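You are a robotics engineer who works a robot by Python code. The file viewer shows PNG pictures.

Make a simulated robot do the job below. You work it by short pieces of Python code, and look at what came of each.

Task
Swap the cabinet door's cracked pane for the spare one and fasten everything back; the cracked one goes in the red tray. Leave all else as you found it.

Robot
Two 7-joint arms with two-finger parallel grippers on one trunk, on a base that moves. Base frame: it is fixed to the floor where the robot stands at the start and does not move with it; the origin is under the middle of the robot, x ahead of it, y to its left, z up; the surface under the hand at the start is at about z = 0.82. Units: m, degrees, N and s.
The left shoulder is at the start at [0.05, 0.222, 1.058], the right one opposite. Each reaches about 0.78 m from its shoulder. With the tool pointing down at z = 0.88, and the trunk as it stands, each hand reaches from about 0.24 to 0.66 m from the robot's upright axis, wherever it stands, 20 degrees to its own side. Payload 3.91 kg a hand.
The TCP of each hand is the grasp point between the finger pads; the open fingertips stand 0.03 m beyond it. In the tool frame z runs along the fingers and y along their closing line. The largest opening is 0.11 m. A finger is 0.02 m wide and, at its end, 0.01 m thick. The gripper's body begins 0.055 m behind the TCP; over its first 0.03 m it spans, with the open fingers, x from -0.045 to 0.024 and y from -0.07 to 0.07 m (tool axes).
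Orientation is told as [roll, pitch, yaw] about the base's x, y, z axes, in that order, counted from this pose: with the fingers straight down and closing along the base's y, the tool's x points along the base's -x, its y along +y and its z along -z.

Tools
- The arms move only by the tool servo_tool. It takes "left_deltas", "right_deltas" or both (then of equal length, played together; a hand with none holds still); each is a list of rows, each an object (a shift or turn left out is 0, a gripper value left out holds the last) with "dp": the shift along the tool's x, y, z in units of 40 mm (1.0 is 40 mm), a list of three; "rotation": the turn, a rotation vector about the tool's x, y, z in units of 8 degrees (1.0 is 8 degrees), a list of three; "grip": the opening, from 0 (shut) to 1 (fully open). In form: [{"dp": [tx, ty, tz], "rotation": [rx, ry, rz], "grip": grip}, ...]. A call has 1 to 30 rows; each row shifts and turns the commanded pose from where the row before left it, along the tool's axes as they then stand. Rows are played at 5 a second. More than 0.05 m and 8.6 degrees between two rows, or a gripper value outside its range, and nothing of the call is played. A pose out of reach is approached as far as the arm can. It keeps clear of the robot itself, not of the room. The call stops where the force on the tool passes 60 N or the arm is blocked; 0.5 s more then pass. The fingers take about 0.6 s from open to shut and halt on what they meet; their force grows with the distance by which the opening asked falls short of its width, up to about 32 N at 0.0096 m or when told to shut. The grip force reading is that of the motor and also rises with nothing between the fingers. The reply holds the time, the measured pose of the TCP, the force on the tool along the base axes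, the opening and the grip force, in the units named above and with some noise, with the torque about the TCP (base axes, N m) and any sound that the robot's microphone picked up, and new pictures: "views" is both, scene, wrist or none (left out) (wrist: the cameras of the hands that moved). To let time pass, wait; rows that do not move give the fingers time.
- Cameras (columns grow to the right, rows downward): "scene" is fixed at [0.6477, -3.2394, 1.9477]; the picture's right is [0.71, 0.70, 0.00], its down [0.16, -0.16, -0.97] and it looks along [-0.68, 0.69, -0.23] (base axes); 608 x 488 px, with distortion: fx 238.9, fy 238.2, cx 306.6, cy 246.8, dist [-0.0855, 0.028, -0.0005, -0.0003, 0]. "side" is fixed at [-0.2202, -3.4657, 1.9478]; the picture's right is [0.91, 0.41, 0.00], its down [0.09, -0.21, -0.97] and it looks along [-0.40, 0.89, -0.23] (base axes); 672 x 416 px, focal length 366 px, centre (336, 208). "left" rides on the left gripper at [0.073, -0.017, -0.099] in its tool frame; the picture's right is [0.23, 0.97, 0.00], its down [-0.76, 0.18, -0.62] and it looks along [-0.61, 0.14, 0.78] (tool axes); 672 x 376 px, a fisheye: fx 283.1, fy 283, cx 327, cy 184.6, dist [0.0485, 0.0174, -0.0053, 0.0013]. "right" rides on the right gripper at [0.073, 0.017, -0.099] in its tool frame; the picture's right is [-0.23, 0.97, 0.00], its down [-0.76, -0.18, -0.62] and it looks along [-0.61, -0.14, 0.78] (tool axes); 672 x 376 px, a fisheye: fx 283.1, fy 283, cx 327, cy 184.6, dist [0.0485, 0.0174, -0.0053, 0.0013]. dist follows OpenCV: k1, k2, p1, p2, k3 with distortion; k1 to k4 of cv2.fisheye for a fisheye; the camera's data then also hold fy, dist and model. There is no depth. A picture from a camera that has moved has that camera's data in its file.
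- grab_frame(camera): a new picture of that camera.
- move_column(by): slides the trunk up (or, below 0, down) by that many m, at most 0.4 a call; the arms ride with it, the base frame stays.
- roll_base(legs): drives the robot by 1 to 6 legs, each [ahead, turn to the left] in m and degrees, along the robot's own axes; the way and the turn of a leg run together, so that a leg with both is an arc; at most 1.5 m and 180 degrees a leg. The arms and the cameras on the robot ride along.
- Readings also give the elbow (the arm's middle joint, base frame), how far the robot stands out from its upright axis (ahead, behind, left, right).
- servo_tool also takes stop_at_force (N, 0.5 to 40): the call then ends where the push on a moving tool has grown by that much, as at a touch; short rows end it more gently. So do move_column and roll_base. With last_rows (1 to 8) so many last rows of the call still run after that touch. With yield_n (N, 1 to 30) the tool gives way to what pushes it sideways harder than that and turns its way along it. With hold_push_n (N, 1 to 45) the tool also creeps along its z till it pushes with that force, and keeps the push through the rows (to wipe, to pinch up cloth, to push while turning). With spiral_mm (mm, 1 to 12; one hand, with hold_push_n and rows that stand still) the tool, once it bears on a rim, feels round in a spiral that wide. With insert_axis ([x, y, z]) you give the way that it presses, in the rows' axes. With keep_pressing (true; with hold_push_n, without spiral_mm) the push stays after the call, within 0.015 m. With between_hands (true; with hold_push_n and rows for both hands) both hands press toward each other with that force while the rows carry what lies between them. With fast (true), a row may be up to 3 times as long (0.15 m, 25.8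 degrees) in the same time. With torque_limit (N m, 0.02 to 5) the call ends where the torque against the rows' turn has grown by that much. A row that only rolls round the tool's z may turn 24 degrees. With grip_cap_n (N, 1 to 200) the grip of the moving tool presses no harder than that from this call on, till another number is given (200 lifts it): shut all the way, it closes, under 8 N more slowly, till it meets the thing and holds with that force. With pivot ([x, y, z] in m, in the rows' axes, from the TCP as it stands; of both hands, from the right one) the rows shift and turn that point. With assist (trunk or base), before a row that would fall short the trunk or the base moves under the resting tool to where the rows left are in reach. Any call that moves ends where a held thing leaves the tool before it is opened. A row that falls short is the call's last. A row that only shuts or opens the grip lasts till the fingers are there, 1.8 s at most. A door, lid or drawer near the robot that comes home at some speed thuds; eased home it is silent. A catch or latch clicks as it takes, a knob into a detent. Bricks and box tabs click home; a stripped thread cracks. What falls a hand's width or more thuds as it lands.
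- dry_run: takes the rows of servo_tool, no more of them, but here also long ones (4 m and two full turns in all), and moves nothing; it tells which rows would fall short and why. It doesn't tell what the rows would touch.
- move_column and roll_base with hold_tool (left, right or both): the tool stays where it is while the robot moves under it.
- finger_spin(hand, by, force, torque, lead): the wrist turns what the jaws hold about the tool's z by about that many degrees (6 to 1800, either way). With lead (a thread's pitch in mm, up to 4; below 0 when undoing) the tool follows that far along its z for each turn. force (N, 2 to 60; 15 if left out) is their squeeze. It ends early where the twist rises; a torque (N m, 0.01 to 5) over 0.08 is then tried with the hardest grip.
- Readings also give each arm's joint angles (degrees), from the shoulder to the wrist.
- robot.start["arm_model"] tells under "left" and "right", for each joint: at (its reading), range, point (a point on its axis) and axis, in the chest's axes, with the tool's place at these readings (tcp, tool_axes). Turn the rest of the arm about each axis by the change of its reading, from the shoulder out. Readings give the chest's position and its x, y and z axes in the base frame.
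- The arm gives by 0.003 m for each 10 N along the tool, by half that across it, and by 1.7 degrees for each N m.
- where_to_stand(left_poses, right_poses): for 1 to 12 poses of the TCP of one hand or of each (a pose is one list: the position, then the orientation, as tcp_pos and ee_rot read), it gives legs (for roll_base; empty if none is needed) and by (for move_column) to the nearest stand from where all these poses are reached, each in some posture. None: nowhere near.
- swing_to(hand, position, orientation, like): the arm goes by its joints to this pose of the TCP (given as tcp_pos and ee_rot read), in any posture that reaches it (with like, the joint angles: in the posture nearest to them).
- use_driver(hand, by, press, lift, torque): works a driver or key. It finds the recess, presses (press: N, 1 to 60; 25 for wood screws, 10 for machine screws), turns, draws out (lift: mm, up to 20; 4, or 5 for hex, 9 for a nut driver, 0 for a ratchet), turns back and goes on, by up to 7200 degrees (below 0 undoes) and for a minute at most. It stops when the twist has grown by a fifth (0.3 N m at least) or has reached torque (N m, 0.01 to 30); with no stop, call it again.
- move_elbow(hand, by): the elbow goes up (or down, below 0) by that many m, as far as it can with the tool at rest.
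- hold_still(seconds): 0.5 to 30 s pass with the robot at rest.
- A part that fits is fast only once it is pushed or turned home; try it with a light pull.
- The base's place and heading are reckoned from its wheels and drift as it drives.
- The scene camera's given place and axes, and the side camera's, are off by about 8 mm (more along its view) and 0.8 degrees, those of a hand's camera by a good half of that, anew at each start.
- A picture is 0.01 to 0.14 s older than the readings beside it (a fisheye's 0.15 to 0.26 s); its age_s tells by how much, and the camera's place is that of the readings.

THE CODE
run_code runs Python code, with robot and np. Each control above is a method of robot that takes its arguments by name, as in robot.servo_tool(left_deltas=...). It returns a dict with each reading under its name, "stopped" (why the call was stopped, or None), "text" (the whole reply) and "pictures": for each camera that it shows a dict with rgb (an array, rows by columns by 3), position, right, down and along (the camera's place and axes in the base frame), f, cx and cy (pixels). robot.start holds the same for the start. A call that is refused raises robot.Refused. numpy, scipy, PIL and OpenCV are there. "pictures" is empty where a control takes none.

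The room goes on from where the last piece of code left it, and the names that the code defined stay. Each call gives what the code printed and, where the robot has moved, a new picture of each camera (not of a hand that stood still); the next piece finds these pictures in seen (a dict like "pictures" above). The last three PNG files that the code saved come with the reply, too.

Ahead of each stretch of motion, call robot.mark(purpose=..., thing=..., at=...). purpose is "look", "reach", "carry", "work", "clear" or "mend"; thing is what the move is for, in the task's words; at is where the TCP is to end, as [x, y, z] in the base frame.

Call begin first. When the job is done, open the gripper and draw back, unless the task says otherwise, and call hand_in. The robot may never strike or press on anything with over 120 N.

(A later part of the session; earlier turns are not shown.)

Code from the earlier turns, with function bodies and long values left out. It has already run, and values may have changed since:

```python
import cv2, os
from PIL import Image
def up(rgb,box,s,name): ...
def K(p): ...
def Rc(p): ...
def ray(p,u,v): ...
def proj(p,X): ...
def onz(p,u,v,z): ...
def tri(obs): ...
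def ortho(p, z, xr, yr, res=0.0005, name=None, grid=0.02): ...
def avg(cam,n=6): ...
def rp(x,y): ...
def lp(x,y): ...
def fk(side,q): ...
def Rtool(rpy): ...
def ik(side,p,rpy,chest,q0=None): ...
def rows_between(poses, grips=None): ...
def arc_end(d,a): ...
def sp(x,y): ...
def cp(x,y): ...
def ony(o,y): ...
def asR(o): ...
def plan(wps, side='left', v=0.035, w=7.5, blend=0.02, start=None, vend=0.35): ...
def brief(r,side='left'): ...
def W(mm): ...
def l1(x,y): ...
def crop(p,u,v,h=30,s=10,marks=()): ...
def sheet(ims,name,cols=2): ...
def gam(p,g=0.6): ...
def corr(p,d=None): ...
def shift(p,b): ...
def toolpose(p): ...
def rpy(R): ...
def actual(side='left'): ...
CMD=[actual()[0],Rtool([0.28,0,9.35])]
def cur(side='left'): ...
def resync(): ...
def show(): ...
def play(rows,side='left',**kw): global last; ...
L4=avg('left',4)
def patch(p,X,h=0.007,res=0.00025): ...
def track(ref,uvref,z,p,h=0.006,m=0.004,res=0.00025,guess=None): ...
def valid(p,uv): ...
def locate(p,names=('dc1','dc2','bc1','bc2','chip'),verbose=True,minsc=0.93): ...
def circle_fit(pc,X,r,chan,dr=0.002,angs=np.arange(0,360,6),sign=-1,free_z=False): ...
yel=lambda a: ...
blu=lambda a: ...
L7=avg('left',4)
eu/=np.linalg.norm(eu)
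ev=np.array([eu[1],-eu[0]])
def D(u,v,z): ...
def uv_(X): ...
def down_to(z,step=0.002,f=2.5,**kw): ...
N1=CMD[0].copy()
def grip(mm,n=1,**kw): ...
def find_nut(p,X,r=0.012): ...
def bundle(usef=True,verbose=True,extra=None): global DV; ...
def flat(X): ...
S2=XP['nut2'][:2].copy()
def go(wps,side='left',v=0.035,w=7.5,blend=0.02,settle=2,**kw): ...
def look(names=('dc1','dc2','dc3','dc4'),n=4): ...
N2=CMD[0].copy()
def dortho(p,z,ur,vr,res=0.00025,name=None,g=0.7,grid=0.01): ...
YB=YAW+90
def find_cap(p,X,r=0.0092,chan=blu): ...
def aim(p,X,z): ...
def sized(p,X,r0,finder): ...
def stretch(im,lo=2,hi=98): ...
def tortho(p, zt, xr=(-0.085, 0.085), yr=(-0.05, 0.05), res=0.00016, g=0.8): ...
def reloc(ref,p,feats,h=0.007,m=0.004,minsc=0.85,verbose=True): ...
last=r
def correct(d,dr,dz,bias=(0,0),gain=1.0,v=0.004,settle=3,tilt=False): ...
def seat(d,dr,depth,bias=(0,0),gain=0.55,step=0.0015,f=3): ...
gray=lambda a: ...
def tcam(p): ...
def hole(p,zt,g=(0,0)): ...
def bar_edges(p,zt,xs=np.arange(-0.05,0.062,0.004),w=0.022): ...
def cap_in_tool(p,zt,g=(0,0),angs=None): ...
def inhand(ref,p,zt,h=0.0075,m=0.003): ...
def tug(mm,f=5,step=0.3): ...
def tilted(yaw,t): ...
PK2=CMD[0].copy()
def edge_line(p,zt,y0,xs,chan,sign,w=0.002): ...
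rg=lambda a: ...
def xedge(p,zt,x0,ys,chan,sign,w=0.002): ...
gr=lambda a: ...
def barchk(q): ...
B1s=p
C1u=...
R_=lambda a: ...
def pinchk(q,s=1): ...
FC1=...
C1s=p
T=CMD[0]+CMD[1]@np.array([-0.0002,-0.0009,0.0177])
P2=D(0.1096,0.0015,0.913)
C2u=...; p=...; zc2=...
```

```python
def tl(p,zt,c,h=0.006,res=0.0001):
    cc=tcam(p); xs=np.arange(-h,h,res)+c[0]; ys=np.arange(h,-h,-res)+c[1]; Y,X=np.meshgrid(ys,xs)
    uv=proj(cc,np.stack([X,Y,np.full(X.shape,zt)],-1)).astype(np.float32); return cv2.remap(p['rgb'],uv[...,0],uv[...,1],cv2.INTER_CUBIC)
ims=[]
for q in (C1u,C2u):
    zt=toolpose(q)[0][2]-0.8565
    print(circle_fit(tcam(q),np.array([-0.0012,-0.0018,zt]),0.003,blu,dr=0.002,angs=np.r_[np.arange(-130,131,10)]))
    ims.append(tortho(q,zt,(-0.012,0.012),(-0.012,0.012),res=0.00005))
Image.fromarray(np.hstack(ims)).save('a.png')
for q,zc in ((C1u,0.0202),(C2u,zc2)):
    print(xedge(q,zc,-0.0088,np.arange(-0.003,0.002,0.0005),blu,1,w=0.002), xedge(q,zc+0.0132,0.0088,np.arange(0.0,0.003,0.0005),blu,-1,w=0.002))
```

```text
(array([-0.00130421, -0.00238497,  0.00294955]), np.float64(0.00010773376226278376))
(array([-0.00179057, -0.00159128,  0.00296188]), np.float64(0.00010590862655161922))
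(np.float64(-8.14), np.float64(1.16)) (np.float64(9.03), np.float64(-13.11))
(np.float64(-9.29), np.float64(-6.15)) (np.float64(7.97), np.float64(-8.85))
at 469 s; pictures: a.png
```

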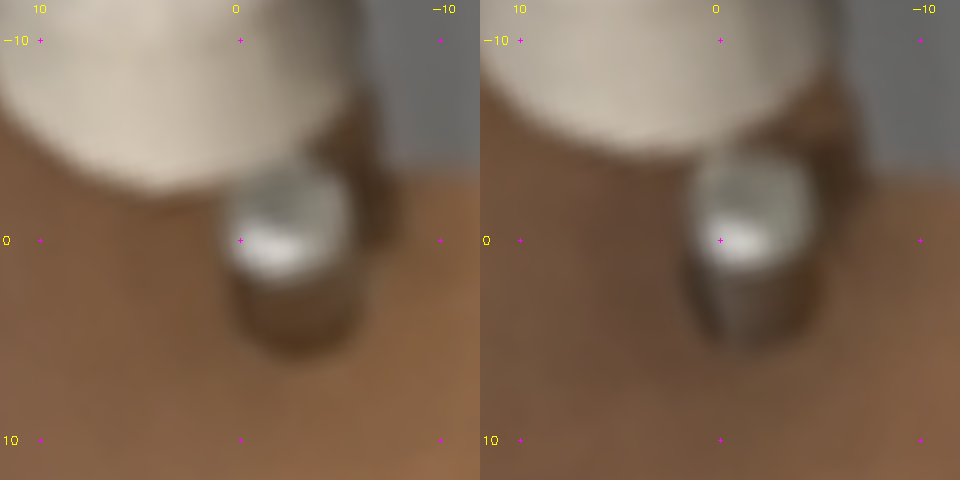

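```python
T=CMD[0]+np.r_[0.0013*ev-0.0002*eu,0.8935-CMD[0][2]]
go([(T,YB,None,0.008)],settle=3)
p=avg('left',6); C2l=p
FC2=[(0.109,0.1635,0.8635,0.012),(0.134,0.1415,0.8503,0.005),(0.1135,0.035,0.85,0.008),(0.1135,0.129,0.85,0.008),(0.096,0.022,0.8413,0.005),(0.096,0.141,0.8413,0.005),(0.155,0.185,0.8413,0.016),(0.16,-0.138,0.8347,0.014),(0.1,-0.138,0.8347,0.014),(0.17,0.2013,0.8413)]
d,dr=reloc(C2u,p,FC2); inhand(C2u,p,zc2)
for q in (C2u,p):
    t,R=toolpose(q); zt=t[2]-0.8503; zd=t[2]-0.8413
    print(edge_line(q,zt,-0.0225,np.arange(0.018,0.05,0.002),R_,1,w=0.003),edge_line(q,zd,0.0368,np.arange(0.015,0.055,0.002),rg,-1,w=0.003),xedge(q,zd,0.0105,np.arange(-0.07,-0.03,0.002),gr,1,w=0.003),xedge(q,zd,-0.061,np.arange(-0.08,-0.04,0.002),rg,1,w=0.003))
```

```text
t 470.2 stop: None | pos [0.4377, 0.5122, 0.8932] rot [0.1, 0.1, 99.7] F [0.0, -0.1, 0.2] T [-0.02, -0.03, -0.01] w 0.0171 g 32.3 q [56.8, 122.0, -69.9, 103.5, 104.7, -77.8, 95.7]
   >> left_mean force: [0.22, -0.03, -0.04]
   >> right_mean force: [0.12, 0.21, -0.03]
   >> left joints allow a turn about the tool's z of: [270.0, -80.0]
   actual [0.4349 0.5132 0.8945] [ 3.000e-02 -4.000e-02  9.952e+01] cmd [0.4367 0.5121 0.8935] [ 0.    0.   99.36]
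   tip minus ref: du 0.06 dv 2.01 dz -19.11 mm, rot [ 0.09  0.   -0.03] res [0.  0.4 0.2 0.3 0.3 0.5 0.3 0.2 0.1 0.1] [((109, 164), 0.99), ((134, 142), 0.99), ((114, 35), 0.96), ((114, 129), 0.98), ((96, 22), 0.99), ((96, 141), 0.99), ((155, 185), 0.98), ((160, -138), 0.99), ((100, -138), 1.0), ((170, 201), 1.0)]
   in hand minus ref (tool x,y) mm [-0.27  0.05] 0.946
(np.float64(-23.36), np.float64(1.55), np.float64(0.708)) (np.float64(36.35), np.float64(0.1), np.float64(0.058)) (np.float64(11.09), np.float64(-0.0)) (np.float64(-60.79), np.float64(0.24))
(np.float64(-20.0), np.float64(-0.33), np.float64(0.136)) (np.float64(38.31), np.float64(0.05), np.float64(0.038)) (np.float64(11.4), np.float64(-0.02)) (np.float64(-60.74), np.float64(0.08))
at 470 s; pictures: scene, left, side
```

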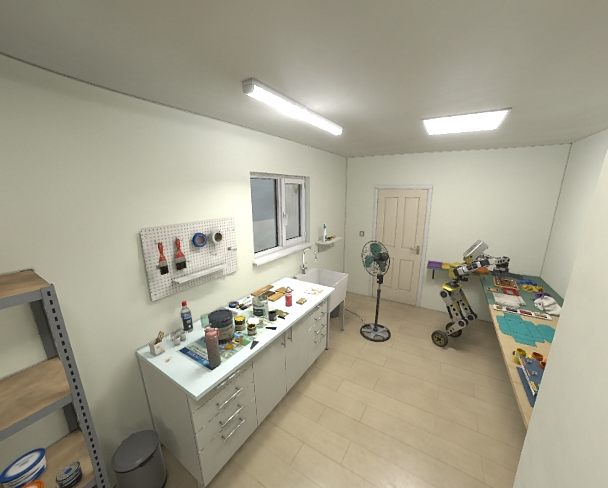

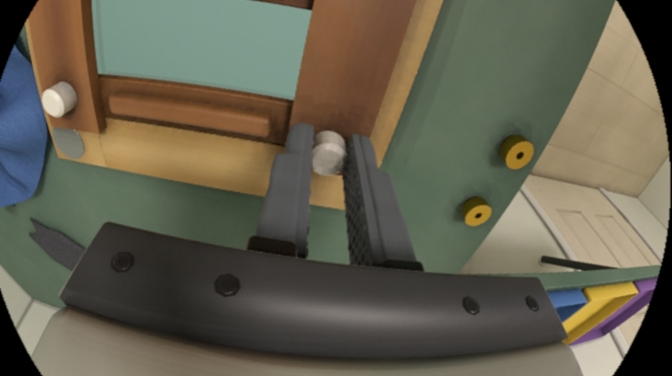

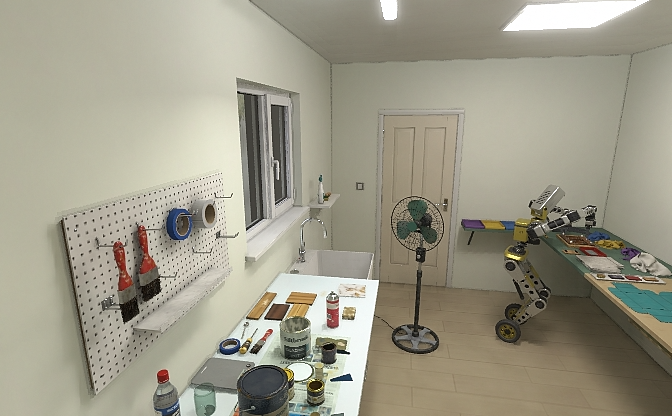

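```python
robot.mark(purpose='work',thing='snap cap of the near bar (left)',at=[float(CMD[0][0]),float(CMD[0][1]),0.882])
r=seat(np.r_[0.0003*eu+0.0006*ev,0],np.zeros(3),0.017,step=0.0015,f=12,gain=0.7)
p=avg('left',4); C2s=p; reloc(C2u,p,FC2); inhand(C2l,p,zc2)
if 'snap' in r['text']:
    r=tug(1.5); p=avg('left',4); reloc(C2s,p,FC2); inhand(C2s,p,zc2)
```

```text
t 473.6 stop: stopped in row 13 (left hand): the force on the tool changed by as much as was asked; the commanded pose now lies on the row's line, as far along as the tool got | pos [0.4367, 0.5129, 0.8814] rot [0.0, 0.0, 99.7] F [-1.1, 0.8, 2.8] T [0.04, 0.01, 0.03] w 0.0171 g 32.3 q [56.6, 121.7, -71.8, 103.8, 104.1, -75.5, 95.9]
   >> left joints allow a turn about the tool's z of: [270.0, -80.0]
   >> heard: snap
   >> stopped in row 13 (left hand): the force on the tool changed by as much as was asked; the commanded pose now lies on the row's line, as far along as the tool got
   actual [0.4342 0.5122 0.8825] [4.00e-02 5.00e-02 9.95e+01] cmd [0.4342 0.5122 0.8825] [4.00e-02 5.00e-02 9.95e+01]
   tip minus ref: du -0.04 dv 1.41 dz -31.21 mm, rot [-0.01  0.01 -0.04] res [0.1 0.6 0.3 0.2 0.6 0.9 0.6 0.1 0.3 0.2] [((109, 164), 0.96), ((134, 142), 0.97), ((114, 35), 0.96), ((114, 129), 0.97), ((96, 22), 0.98), ((96, 141), 0.99), ((155, 185), 0.97), ((160, -138), 0.99), ((100, -138), 1.0), ((170, 201), 0.99)]
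   in hand minus ref (tool x,y) mm [ 0.1  -0.07] 0.983
t 475.3 stop: None | pos [0.4367, 0.513, 0.8814] rot [0.1, 0.1, 99.7] F [0.6, 0.2, 0.0] T [0.02, 0.04, 0.02] w 0.0171 g 33.0 q [56.6, 121.6, -71.8, 103.7, 104.1, -75.6, 95.8]
   >> left_mean force: [0.06, 0.34, -0.31]
   >> right_mean force: [0.06, 0.2, 0.18]
   >> left joints allow a turn about the tool's z of: [270.0, -80.0]
   actual [0.4342 0.5122 0.8826] [ 0.1   0.11 99.48] cmd [0.4364 0.5118 0.8835] [ 0.    0.   99.36]
   tip minus ref: du 0.01 dv 0.04 dz 0.10 mm, rot [-0.03 -0.05 -0.  ] res [0.1 0.  0.1 0.  0.1 0.  0.2 0.1 0.2 0.1] [((109, 164), 1.0), ((134, 142), 1.0), ((114, 35), 1.0), ((114, 129), 1.0), ((96, 22), 1.0), ((96, 141), 1.0), ((155, 185), 0.99), ((160, -138), 1.0), ((100, -138), 1.0), ((170, 201), 1.0)]
   in hand minus ref (tool x,y) mm [-0.    0.02] 0.999
at 475 s; pictures: scene, left, side
```

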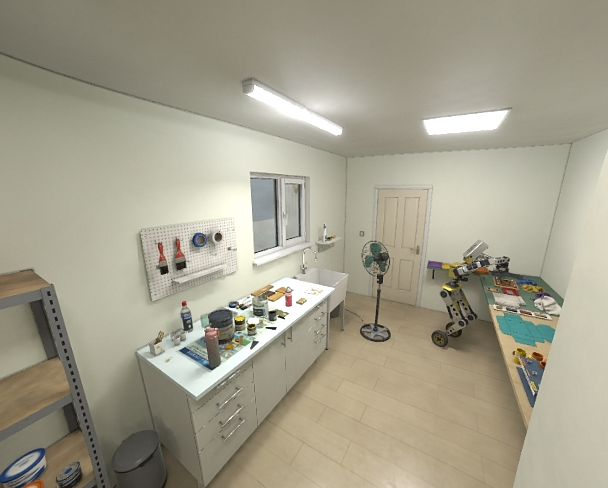

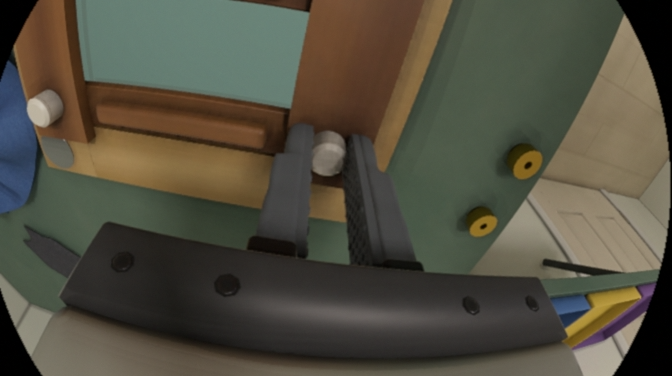

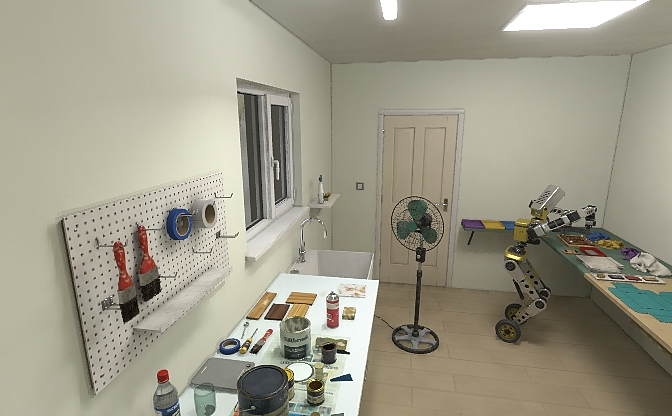

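```python
r=tug(0.9); p=avg('left',6); reloc(C2s,p,FC2); inhand(C2s,p,zc2)
pc=corr(p)
for N in (N1,N2):
    print(find_nut(pc,np.array([N[0],N[1],0.8347])),N)
print(L4['rgb'].shape, toolpose(L4)[0],rpy(toolpose(L4)[1]),toolpose(L7)[0],rpy(toolpose(L7)[1]))
Image.fromarray(np.vstack([np.array(Image.fromarray(q['rgb']).resize((1344,752),Image.BICUBIC)) for q in (L4,L7)])).save('a.png')
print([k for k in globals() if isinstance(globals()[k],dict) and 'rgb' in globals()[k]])
```

```text
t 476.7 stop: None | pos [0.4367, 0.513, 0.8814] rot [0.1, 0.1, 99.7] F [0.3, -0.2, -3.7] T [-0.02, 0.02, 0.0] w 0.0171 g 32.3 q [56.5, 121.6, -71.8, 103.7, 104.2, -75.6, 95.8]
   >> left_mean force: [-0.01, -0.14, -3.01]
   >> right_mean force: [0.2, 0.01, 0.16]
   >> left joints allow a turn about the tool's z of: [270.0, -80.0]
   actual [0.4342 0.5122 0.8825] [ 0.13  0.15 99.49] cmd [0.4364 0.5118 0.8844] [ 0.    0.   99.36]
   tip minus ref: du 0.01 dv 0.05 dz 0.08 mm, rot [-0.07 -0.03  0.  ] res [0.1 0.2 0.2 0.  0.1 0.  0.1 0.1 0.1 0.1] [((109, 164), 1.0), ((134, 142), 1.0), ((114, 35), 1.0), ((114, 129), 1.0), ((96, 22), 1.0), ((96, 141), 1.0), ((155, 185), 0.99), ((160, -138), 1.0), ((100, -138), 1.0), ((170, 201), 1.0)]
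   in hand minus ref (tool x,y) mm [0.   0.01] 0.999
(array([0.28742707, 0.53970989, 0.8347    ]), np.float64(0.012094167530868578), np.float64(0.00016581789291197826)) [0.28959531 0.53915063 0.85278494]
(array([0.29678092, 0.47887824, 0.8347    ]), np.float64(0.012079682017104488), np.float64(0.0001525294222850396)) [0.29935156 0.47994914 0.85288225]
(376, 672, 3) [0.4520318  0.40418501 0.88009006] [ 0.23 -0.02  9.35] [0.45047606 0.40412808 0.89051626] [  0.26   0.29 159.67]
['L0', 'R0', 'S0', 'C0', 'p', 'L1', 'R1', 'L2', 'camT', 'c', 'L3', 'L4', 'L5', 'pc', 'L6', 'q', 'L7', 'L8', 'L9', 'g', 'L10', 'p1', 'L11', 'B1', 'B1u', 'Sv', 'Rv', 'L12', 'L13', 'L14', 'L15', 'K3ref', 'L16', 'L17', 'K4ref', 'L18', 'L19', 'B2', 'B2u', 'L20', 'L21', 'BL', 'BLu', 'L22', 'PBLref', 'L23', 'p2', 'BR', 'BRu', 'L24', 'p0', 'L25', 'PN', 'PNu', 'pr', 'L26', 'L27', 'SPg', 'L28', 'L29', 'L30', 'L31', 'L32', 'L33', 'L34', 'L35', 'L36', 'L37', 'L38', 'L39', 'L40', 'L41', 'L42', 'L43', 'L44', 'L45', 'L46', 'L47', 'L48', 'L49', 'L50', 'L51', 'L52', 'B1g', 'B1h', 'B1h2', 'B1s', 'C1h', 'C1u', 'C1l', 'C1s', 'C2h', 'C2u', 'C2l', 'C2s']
at 477 s; pictures: scene, side, a.png
```

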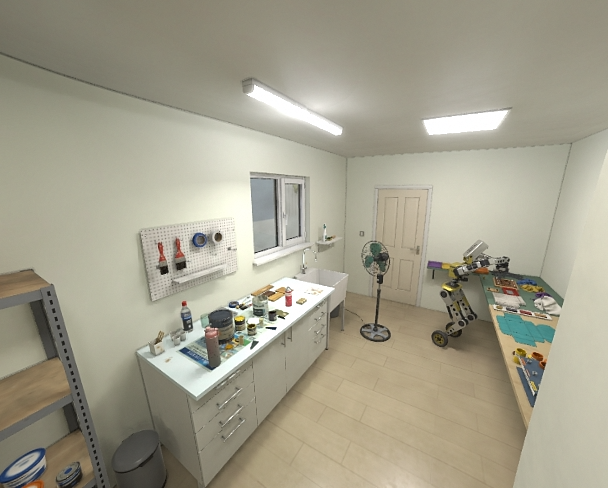

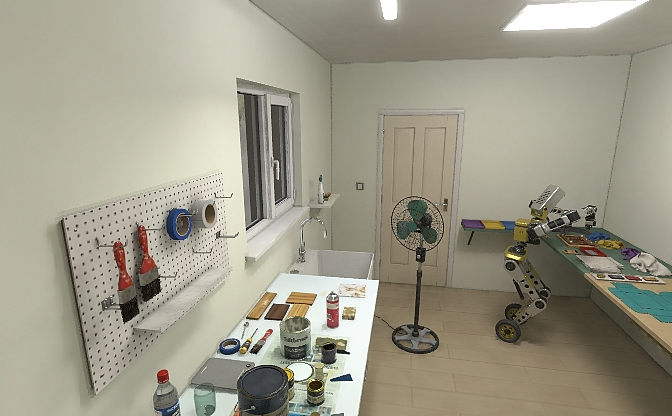

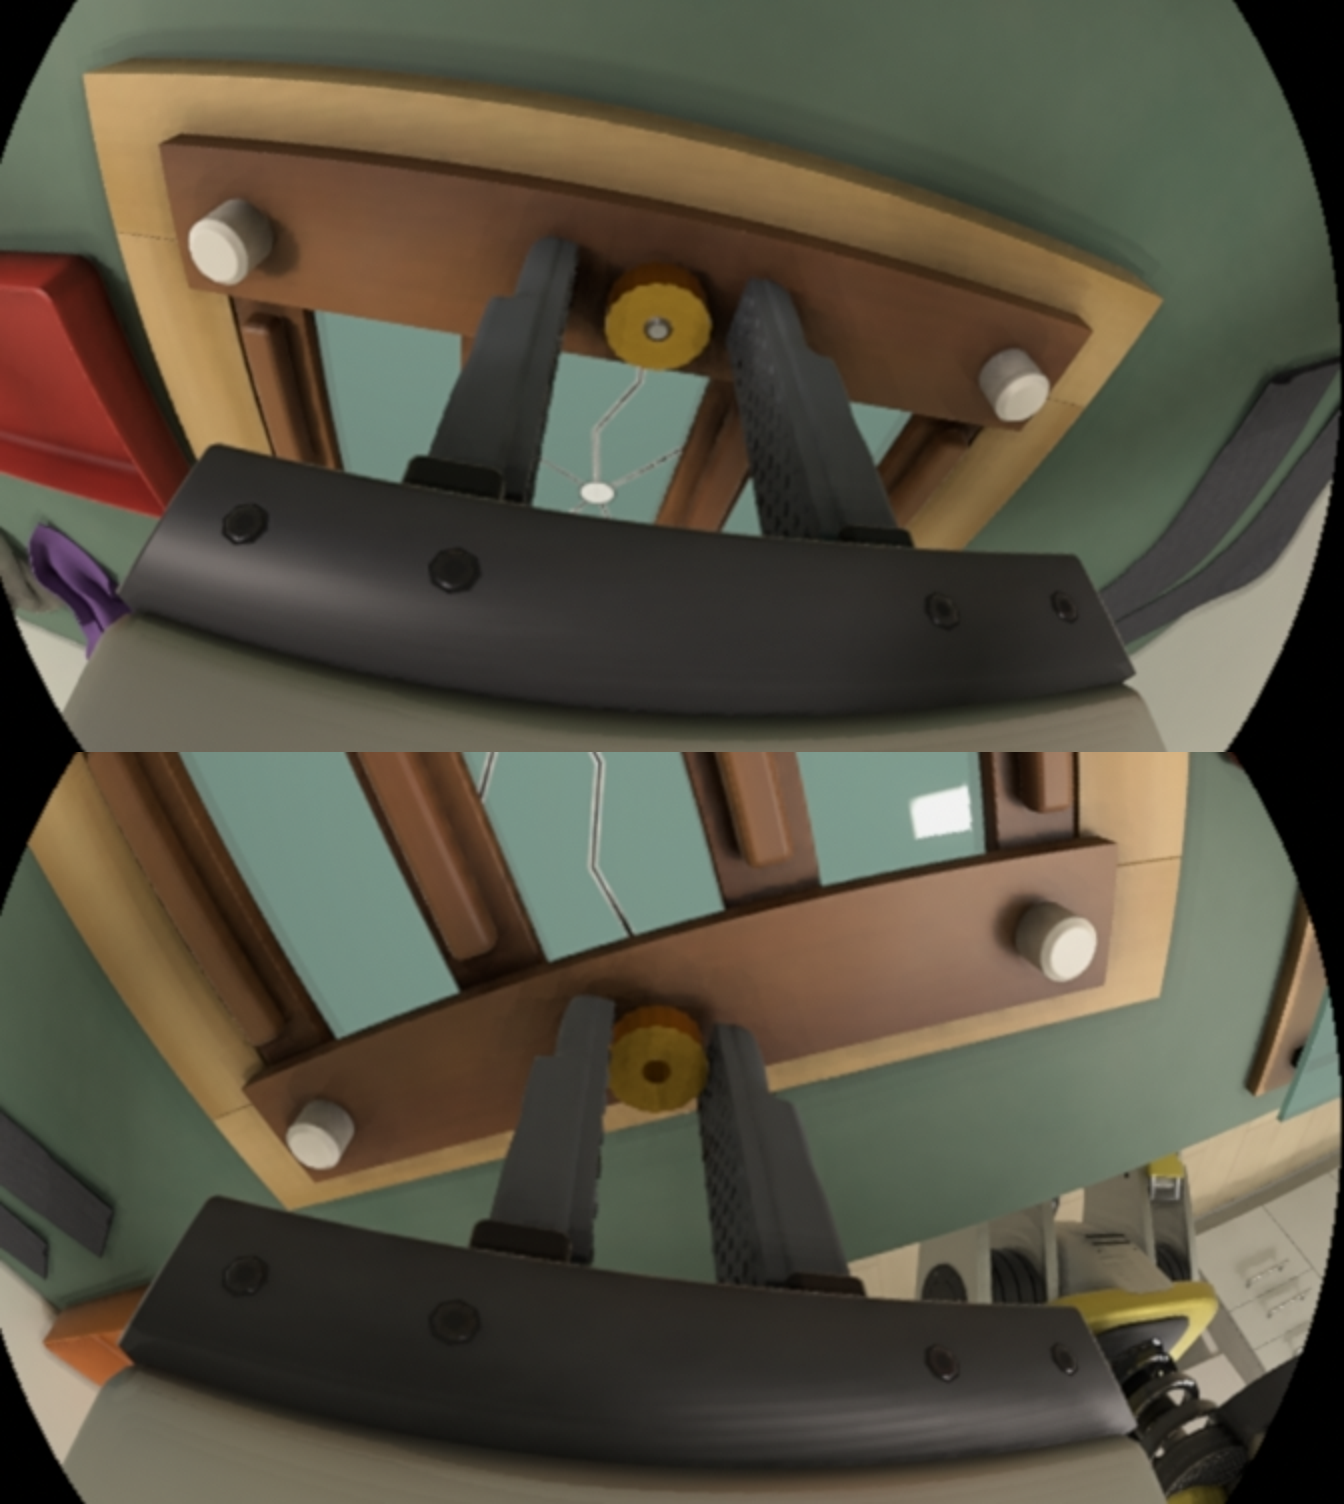

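```python
robot.mark(purpose='clear',thing='snap cap of the near bar (left)',at=[float(CMD[0][0]),float(CMD[0][1]),0.905])
grip(31)
T=np.r_[N2[:2]+[-0.0005,0],0.871]
robot.mark(purpose='reach',thing='thumb nut of the far bar',at=[float(T[0]),float(T[1]),0.853])
go([(np.r_[CMD[0][:2],0.906],YB,W(33),0.015),(np.r_[T[:2]+[0.02,0.005],0.903],YB,W(39),0.035),(np.r_[T[:2],0.886],YB,W(39),0.02),(T,YB,W(39),0.012)],blend=0.012,settle=3)
p=avg('left',6); M2h=p
zt=toolpose(p)[0][2]-0.8347
print(zt,find_nut(tcam(p),np.array([0,0,zt])))
Image.fromarray(p['rgb']).resize((1344,752),Image.BICUBIC).save('a.png')
```

```text
t 477.4 stop: None | pos [0.4365, 0.5131, 0.8831] rot [0.1, 0.1, 99.7] F [-0.3, 0.0, -0.3] T [-0.01, -0.03, 0.03] w 0.0306 g 0.1 q [56.6, 121.7, -71.6, 103.7, 104.3, -75.8, 95.8]
   >> left_mean force: [-0.15, -0.19, -1.1]
   >> right_mean force: [0.17, 0.04, 0.32]
   >> left joints allow a turn about the tool's z of: [270.0, -80.0]
   actual [0.4361 0.5128 0.8831] [-0.000e+00  6.000e-02  9.957e+01] cmd [0.4364 0.5118 0.8844] [ 0.    0.   99.36]
t 480.3 stop: None | pos [0.2993, 0.479, 0.8691] rot [0.1, -0.4, 99.5] F [-0.6, 0.1, -0.9] T [0.01, 0.02, 0.0] w 0.0391 g 0.0 q [98.0, 146.7, -90.4, 126.2, 86.6, -97.3, 92.0]
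   >> left_mean force: [0.2, 0.17, -0.47]
   >> right_mean force: [-0.01, 0.25, 0.15]
   >> left joints allow a turn about the tool's z of: [260.0, -80.0]
   actual [0.2992 0.4786 0.8707] [ 0.18 -0.25 99.64] cmd [0.2989 0.4799 0.871 ] [ 0.    0.   99.36]
0.03598005065472876 (array([4.22801881e-05, 2.03921758e-04, 3.59800507e-02]), np.float64(0.012056030498708225), np.float64(8.209951240130235e-05))
at 480 s; pictures: scene, left, side, a.png
```

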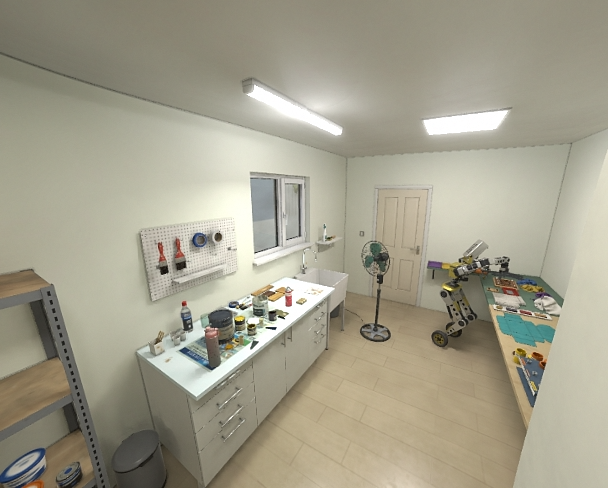

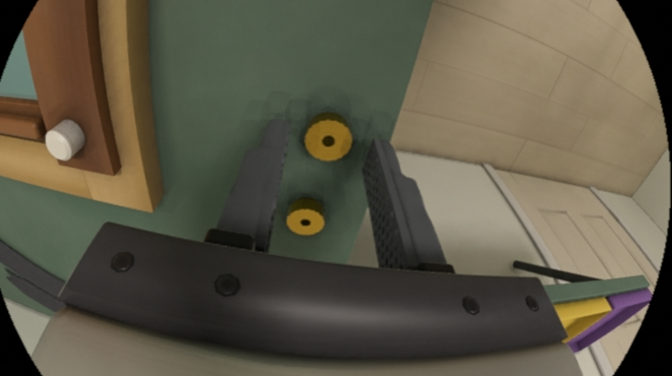

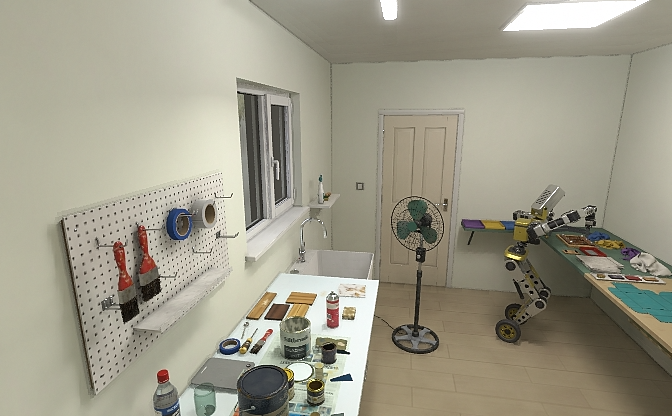

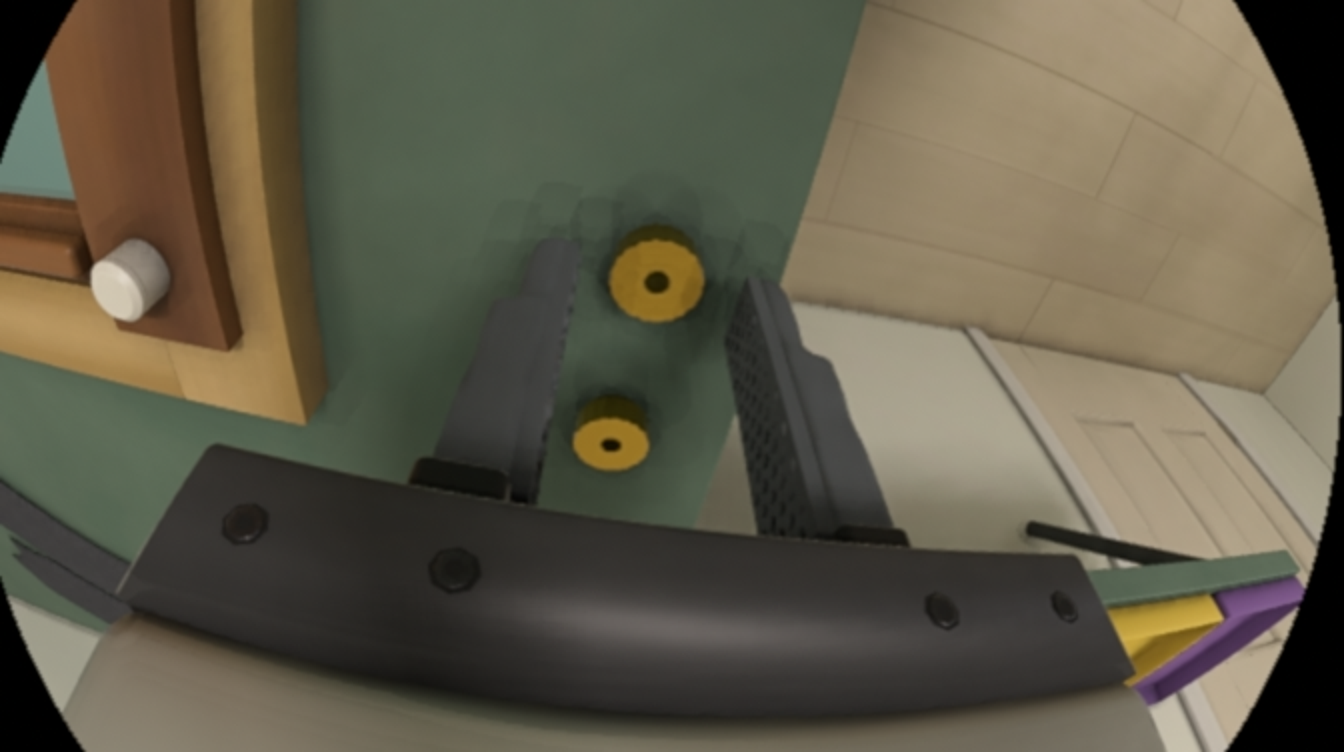

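```python
T=CMD[0]+np.array([0,0,-0.0175])
go([(T,YB,W(35),0.008)],settle=0)
grip(0,1)
p=avg('left',6); M2g=p; zn=toolpose(p)[0][2]-0.8347
print(zn,find_nut(tcam(p),np.array([0,0,zn])),hole(p,zn))
Q=np.r_[np.array(S2[:2])+[0.0012,0],0.926]
if 0.021<last['left_gripper_width']<0.025:
    robot.mark(purpose='carry',thing='thumb nut of the far bar',at=[float(Q[0]),float(Q[1]),0.887])
    go([(np.r_[CMD[0][:2]+[0.003,0],0.885],YB,None,0.02),(np.r_[CMD[0][:2]+[0.05,-0.008],0.926],YB,None,0.03),(Q,YB,None,0.04)],blend=0.025,settle=3)
    p=avg('left',6); M2u=p
    t,R=toolpose(p); Image.fromarray(tortho(p,t[2]-0.8503,(-0.06,0.06),(-0.06,0.06),res=0.000125)).save('b.png')
    print(hole(p,zn))
```

```text
t 481.3 stop: None | pos [0.2988, 0.4798, 0.8531] rot [0.0, 0.0, 99.6] F [-0.3, -0.3, 0.4] T [-0.01, -0.04, -0.01] w 0.0358 g 0.2 q [75.2, 146.5, -91.5, 125.9, 94.5, -74.8, 91.3]
   >> left joints allow a turn about the tool's z of: [260.0, -80.0]
   actual [0.2988 0.4804 0.8529] [-1.100e-01  3.000e-02  9.954e+01] cmd [0.2989 0.4799 0.8535] [ 0.    0.   99.36]
t 481.9 stop: None | pos [0.2989, 0.4798, 0.8529] rot [0.0, 0.0, 99.6] F [-0.2, 0.2, 0.1] T [0.0, -0.02, 0.0] w 0.0226 g 32.1 q [75.3, 146.5, -91.6, 125.9, 94.4, -74.8, 91.4]
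   >> left_mean force: [0.04, -0.2, 0.12]
   >> right_mean force: [0.01, 0.17, 0.1]
   >> left joints allow a turn about the tool's z of: [260.0, -80.0]
   actual [0.2989 0.4804 0.8527] [-1.200e-01  4.000e-02  9.954e+01] cmd [0.2989 0.4799 0.8535] [ 0.    0.   99.36]
0.018021622969143114 (array([ 1.23395952e-03, -6.41806792e-06,  1.80216230e-02]), np.float64(0.011901367164060405), np.float64(0.00018967425018319873)) (array([ 0.00122594, -0.00011726,  0.00318436]), np.float64(2.7812140244354647e-05))
t 485.0 stop: None | pos [0.6141, 0.4315, 0.9251] rot [0.0, 0.0, 99.6] F [0.0, 0.1, -0.3] T [-0.01, 0.0, -0.03] w 0.0226 g 32.3 q [70.1, 81.2, -55.1, 80.2, 84.3, -104.2, 110.1]
   >> left_mean force: [0.16, 0.05, -0.04]
   >> right_mean force: [-0.27, 0.3, 0.19]
   >> left joints allow a turn about the tool's z of: [280.0, -60.0]
   actual [0.6131 0.4314 0.9251] [-0.1   0.1  99.53] cmd [0.6144 0.4303 0.926 ] [ 0.    0.   99.36]
(array([ 0.0011381 , -0.00014542,  0.00320521]), np.float64(4.233356014067373e-05))
at 485 s; pictures: scene, left, side, b.png
```

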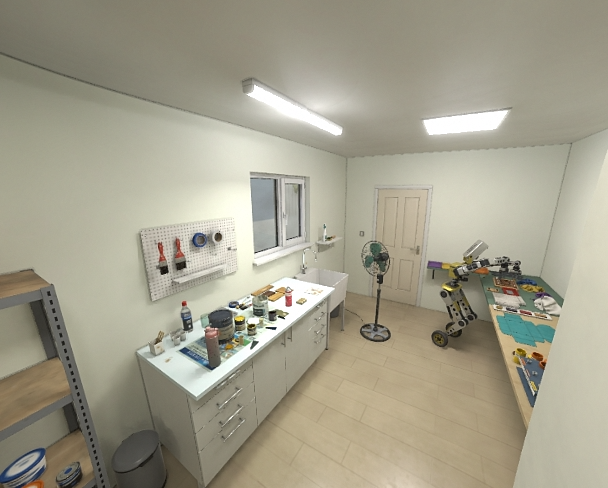

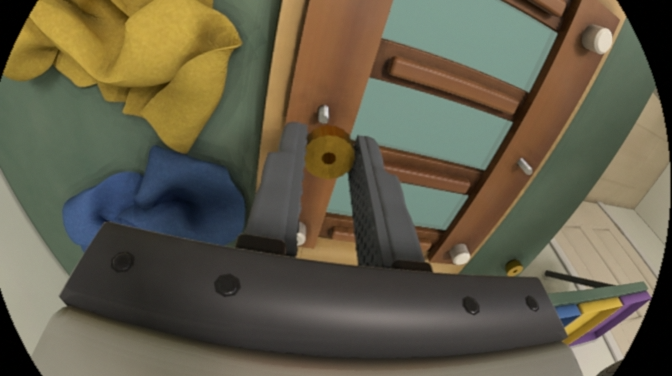

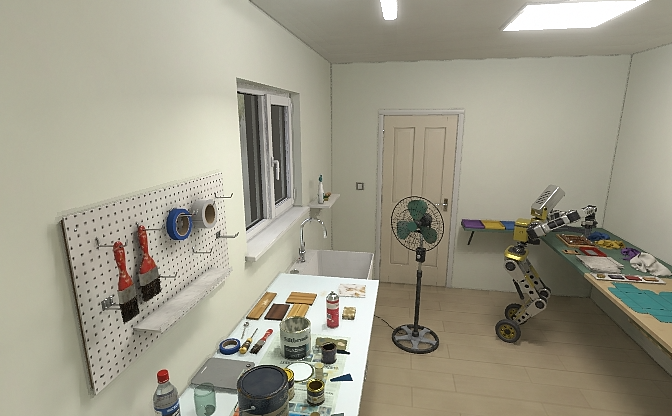

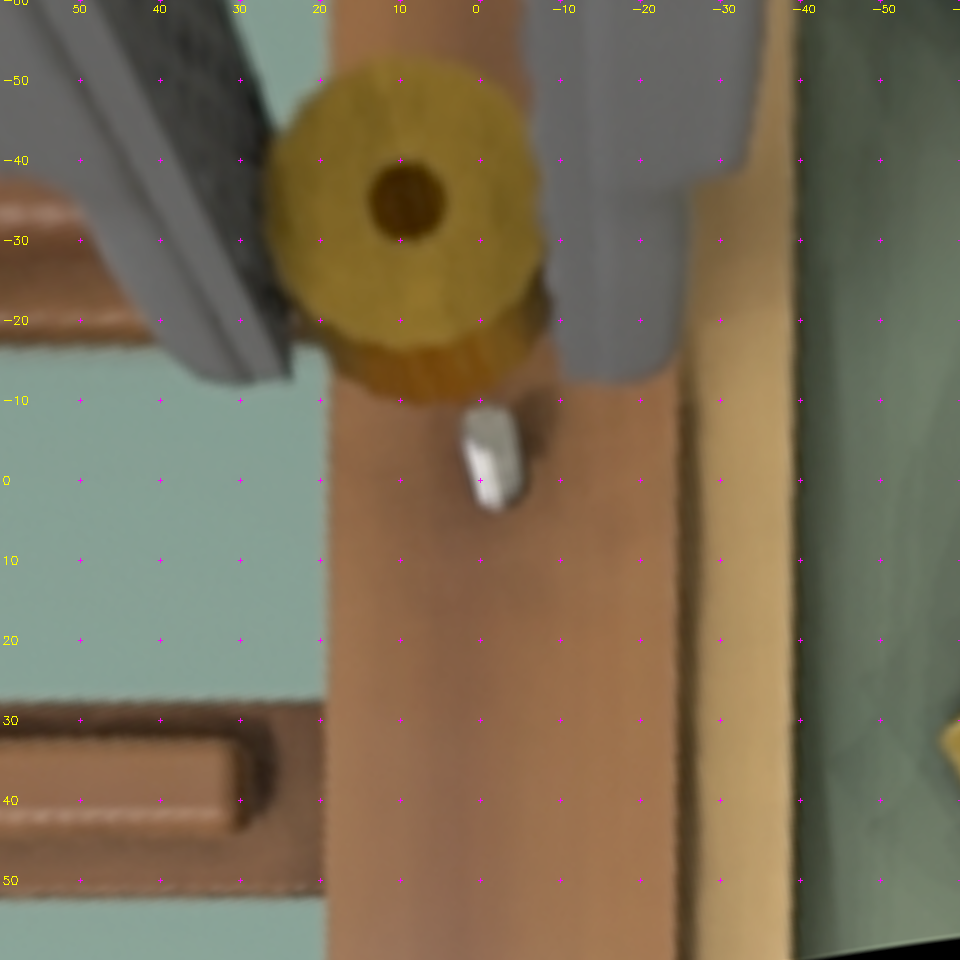

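```python
t,R=toolpose(M2u)
print('stud tip',circle_fit(tcam(M2u),np.array([0.0006,-0.0022,t[2]-0.865]),0.003,blu,dr=0.0015,angs=np.arange(80,281,10)),'base',circle_fit(tcam(M2u),np.array([0.0006,-0.0022,t[2]-0.8503]),0.003,blu,dr=0.0015,angs=np.arange(-80,81,10)))
T=CMD[0]+np.r_[0.0019*ev+0.0003*eu,0.9015-CMD[0][2]]
go([(T,YB,None,0.008)],settle=3)
p=avg('left',6); M2l=p
FS2=[(0,0,0.8503,0.006),(0,0,0.863,0.005),(-0.11,0,0.8635,0.012),(0.11,0,0.8635,0.012),(-0.0385,0.129,0.85,0.008),(-0.0385,0.035,0.85,0.008),(0.0385,0.035,0.85,0.008),(-0.026,0.141,0.8413,0.005),(-0.051,0.141,0.8413,0.005),(-0.03,0.235,0.83,0.015),(0.04,0.26,0.83,0.015),(0.09,0.25,0.83,0.015),(-0.04,0.28,0.83,0.015)]
d,dr=reloc(M2u,p,FS2); print(hole(p,zn))
def farchk(q):
    t,R=toolpose(q); zt=t[2]-0.8503; zd=t[2]-0.8413; ys=np.arange(0.04,0.09,0.002)
    print('door far edge',edge_line(q,zd,-0.039,np.arange(0.01,0.05,0.002),rg,1,w=0.003),'bead',xedge(q,zd,0.0255,ys,gr,-1,w=0.003),xedge(q,zd,0.051,ys,gr,1,w=0.003))
farchk(M2u); farchk(p)
```

```text
stud tip (array([ 0.00084878, -0.00258305,  0.00307739]), np.float64(7.001695432005701e-05)) base (array([ 0.00100838, -0.00184604,  0.00232779]), np.float64(0.00011679578146065253))
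t 486.7 stop: None | pos [0.6157, 0.4323, 0.9002] rot [0.0, 0.0, 99.6] F [-0.2, -0.3, 0.2] T [0.0, -0.02, -0.03] w 0.0226 g 31.9 q [66.8, 81.6, -56.4, 80.2, 84.9, -99.8, 110.0]
   >> left_mean force: [0.09, 0.13, -0.26]
   >> right_mean force: [-0.09, -0.13, 0.05]
   >> left joints allow a turn about the tool's z of: [280.0, -60.0]
   actual [0.6156 0.4312 0.9006] [-1.100e-01  8.000e-02  9.957e+01] cmd [0.6162 0.4309 0.9015] [ 0.    0.   99.36]
   tip minus ref: du 0.23 dv 2.59 dz -24.64 mm, rot [-0.01  0.05 -0.  ] res [0.1 0.6 0.2 0.6 0.4 0.6 0.5 0.3 1.8 3. ] [((0, 0), 0.99), ((0, 0), 0.82), ((-38, 129), 0.99), ((-38, 35), 0.99), ((38, 35), 0.96), ((-26, 141), 0.99), ((-51, 141), 0.99), ((-30, 235), 0.99), ((40, 260), 0.99), ((90, 250), 0.94), ((-40, 280), 1.0)]
(array([ 0.00113335, -0.00014382,  0.00321991]), np.float64(6.20322920896043e-05))
door far edge (np.float64(-40.3), np.float64(0.21), np.float64(0.059)) bead (np.float64(25.36), np.float64(0.3)) (np.float64(51.52), np.float64(0.34))
door far edge (np.float64(-38.03), np.float64(0.13), np.float64(0.03)) bead (np.float64(25.63), np.float64(0.28)) (np.float64(51.87), np.float64(0.36))
at 487 s; pictures: scene, left, side
```

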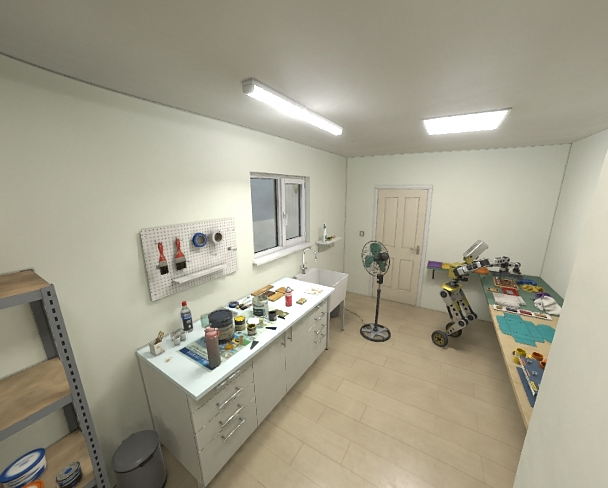

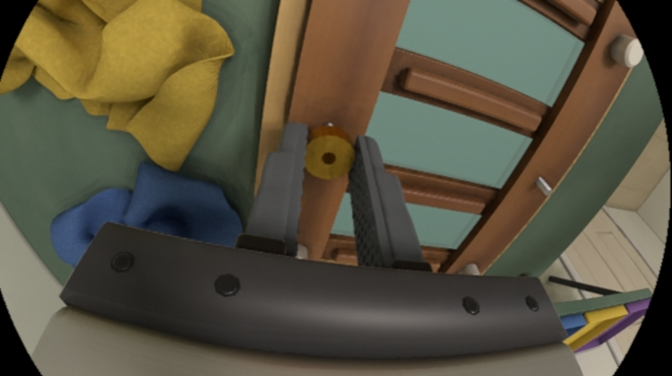

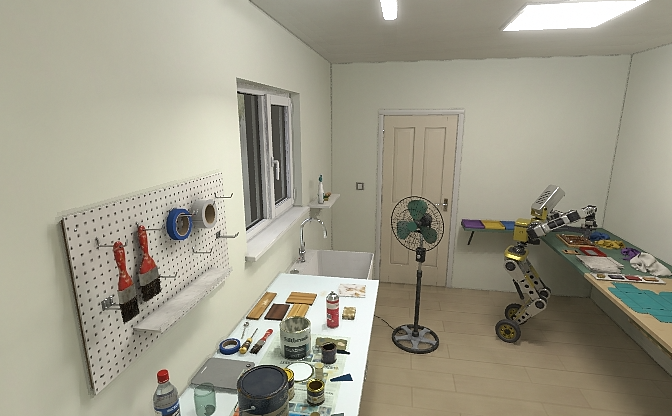

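```python
r=seat(np.zeros(3),np.zeros(3),0.0165,step=0.0015,f=3)
p=avg('left',6); M2s=p; reloc(M2l,p,FS2); farchk(p); print(hole(p,zn),find_nut(tcam(p),np.array([0,0,zn])),toolpose(p)[0])
Image.fromarray(p['rgb']).resize((1344,752),Image.BICUBIC).save('a.png')
```

```text
t 488.6 stop: stopped in row 7 (left hand): the force on the tool changed by as much as was asked; the commanded pose now lies on the row's line, as far along as the tool got | pos [0.617, 0.4324, 0.8948] rot [0.0, 0.0, 99.5] F [-0.9, 0.9, 0.5] T [0.01, -0.03, -0.02] w 0.0226 g 32.2 q [66.0, 81.7, -56.7, 80.3, 85.0, -98.7, 109.9]
   >> left joints allow a turn about the tool's z of: [280.0, -60.0]
   >> stopped in row 7 (left hand): the force on the tool changed by as much as was asked; the commanded pose now lies on the row's line, as far along as the tool got
   actual [0.6159 0.4314 0.8949] [-7.000e-02  4.000e-02  9.957e+01] cmd [0.6159 0.4314 0.8949] [-7.000e-02  4.000e-02  9.957e+01]
   tip minus ref: du 0.61 dv -0.01 dz -5.50 mm, rot [0.03 0.09 0.01] res [0.1 0.2 0.1 0.2 0.2 0.2 0.2 0.  0.3 0.4 0.2] [((0, 0), 0.99), ((0, 0), 0.96), ((-38, 129), 0.99), ((-38, 35), 1.0), ((38, 35), 1.0), ((-26, 141), 1.0), ((-51, 141), 1.0), ((-30, 235), 1.0), ((40, 260), 1.0), ((90, 250), 0.97), ((-40, 280), 1.0)]
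door far edge (np.float64(-38.12), np.float64(0.2), np.float64(0.042)) bead (np.float64(26.3), np.float64(0.29)) (np.float64(52.53), np.float64(0.35))
(array([ 0.00113828, -0.00014573,  0.00320194]), np.float64(4.726315051861805e-05)) (array([ 0.00112932, -0.00014289,  0.01802162]), np.float64(0.011903438457419296), np.float64(0.00022032255163920503)) [0.61588132 0.4313982  0.894934  ]
at 489 s; pictures: scene, left, side, a.png
```

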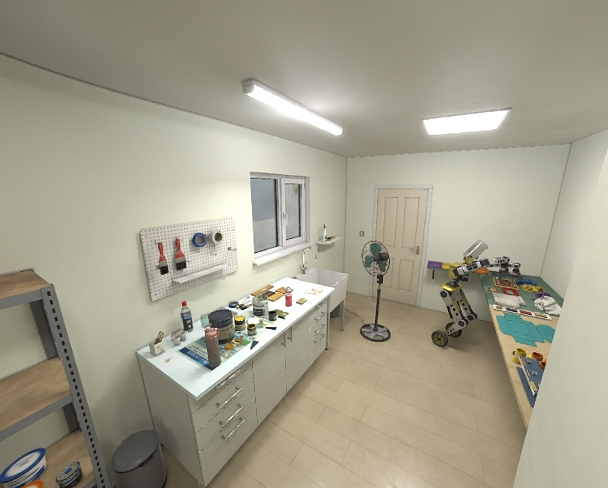

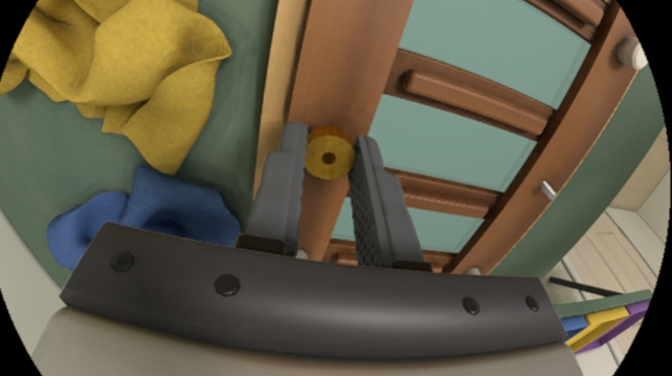

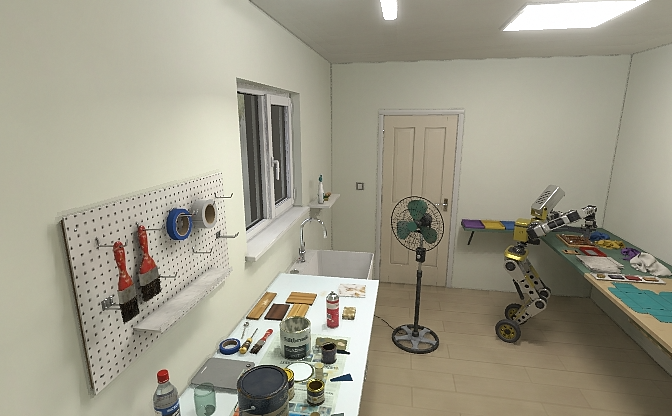

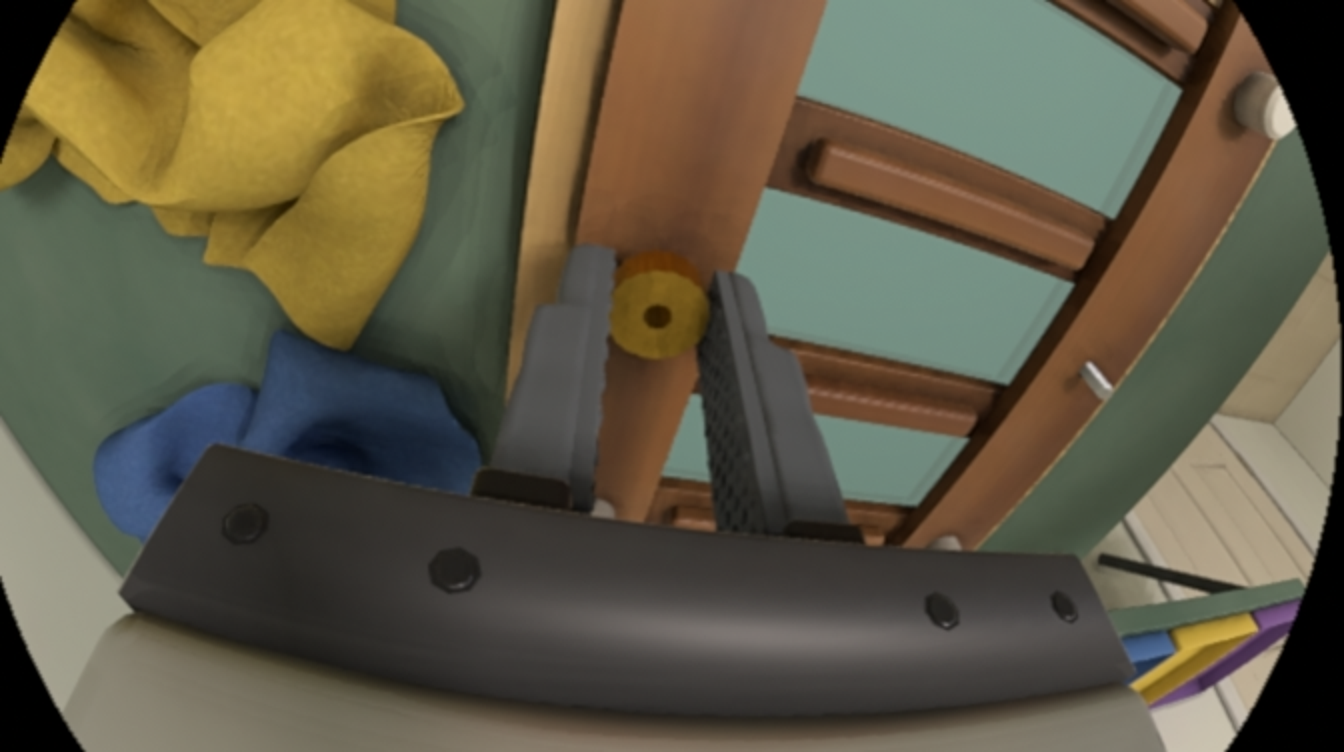

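```python
r=robot.hold_still(seconds=1.0); last=r; brief(r); print(r['left_contact_force'])
F=np.array(r['left_contact_force']); print('u,v',F[:2]@eu,F[:2]@ev); print(CMD[0],rpy(CMD[1]))
t,R=toolpose(M2u); ims=[tortho(M2u,t[2]-z,(-0.012,0.012),(-0.012,0.012),res=0.00005) for z in (0.8503,0.865)]
t,R=toolpose(B1s); ims+=[tortho(B1s,t[2]-z,(-0.012,0.012),(-0.012,0.012),res=0.00005) for z in (0.8503,0.865)]
Image.fromarray(np.vstack([np.hstack(ims[:2]),np.hstack(ims[2:])])).save('a.png')
```

```text
t 489.6 stop: None | pos [0.6172, 0.4323, 0.895] rot [0.0, -0.1, 99.6] F [-1.2, 1.6, 0.4] T [0.07, 0.02, 0.01] w 0.0226 g 31.8 q [66.1, 81.6, -56.6, 80.2, 84.8, -98.9, 110.0]
   >> left_mean force: [-0.3, 0.94, 0.48]
   >> right_mean force: [-0.01, 0.06, -0.24]
[-1.2, 1.6, 0.4]
u,v 1.773831124227457 -0.9238631623362611
[0.61621694 0.4309355  0.894867  ] [ 0.    0.   99.36]
at 490 s; pictures: scene, side, a.png
```

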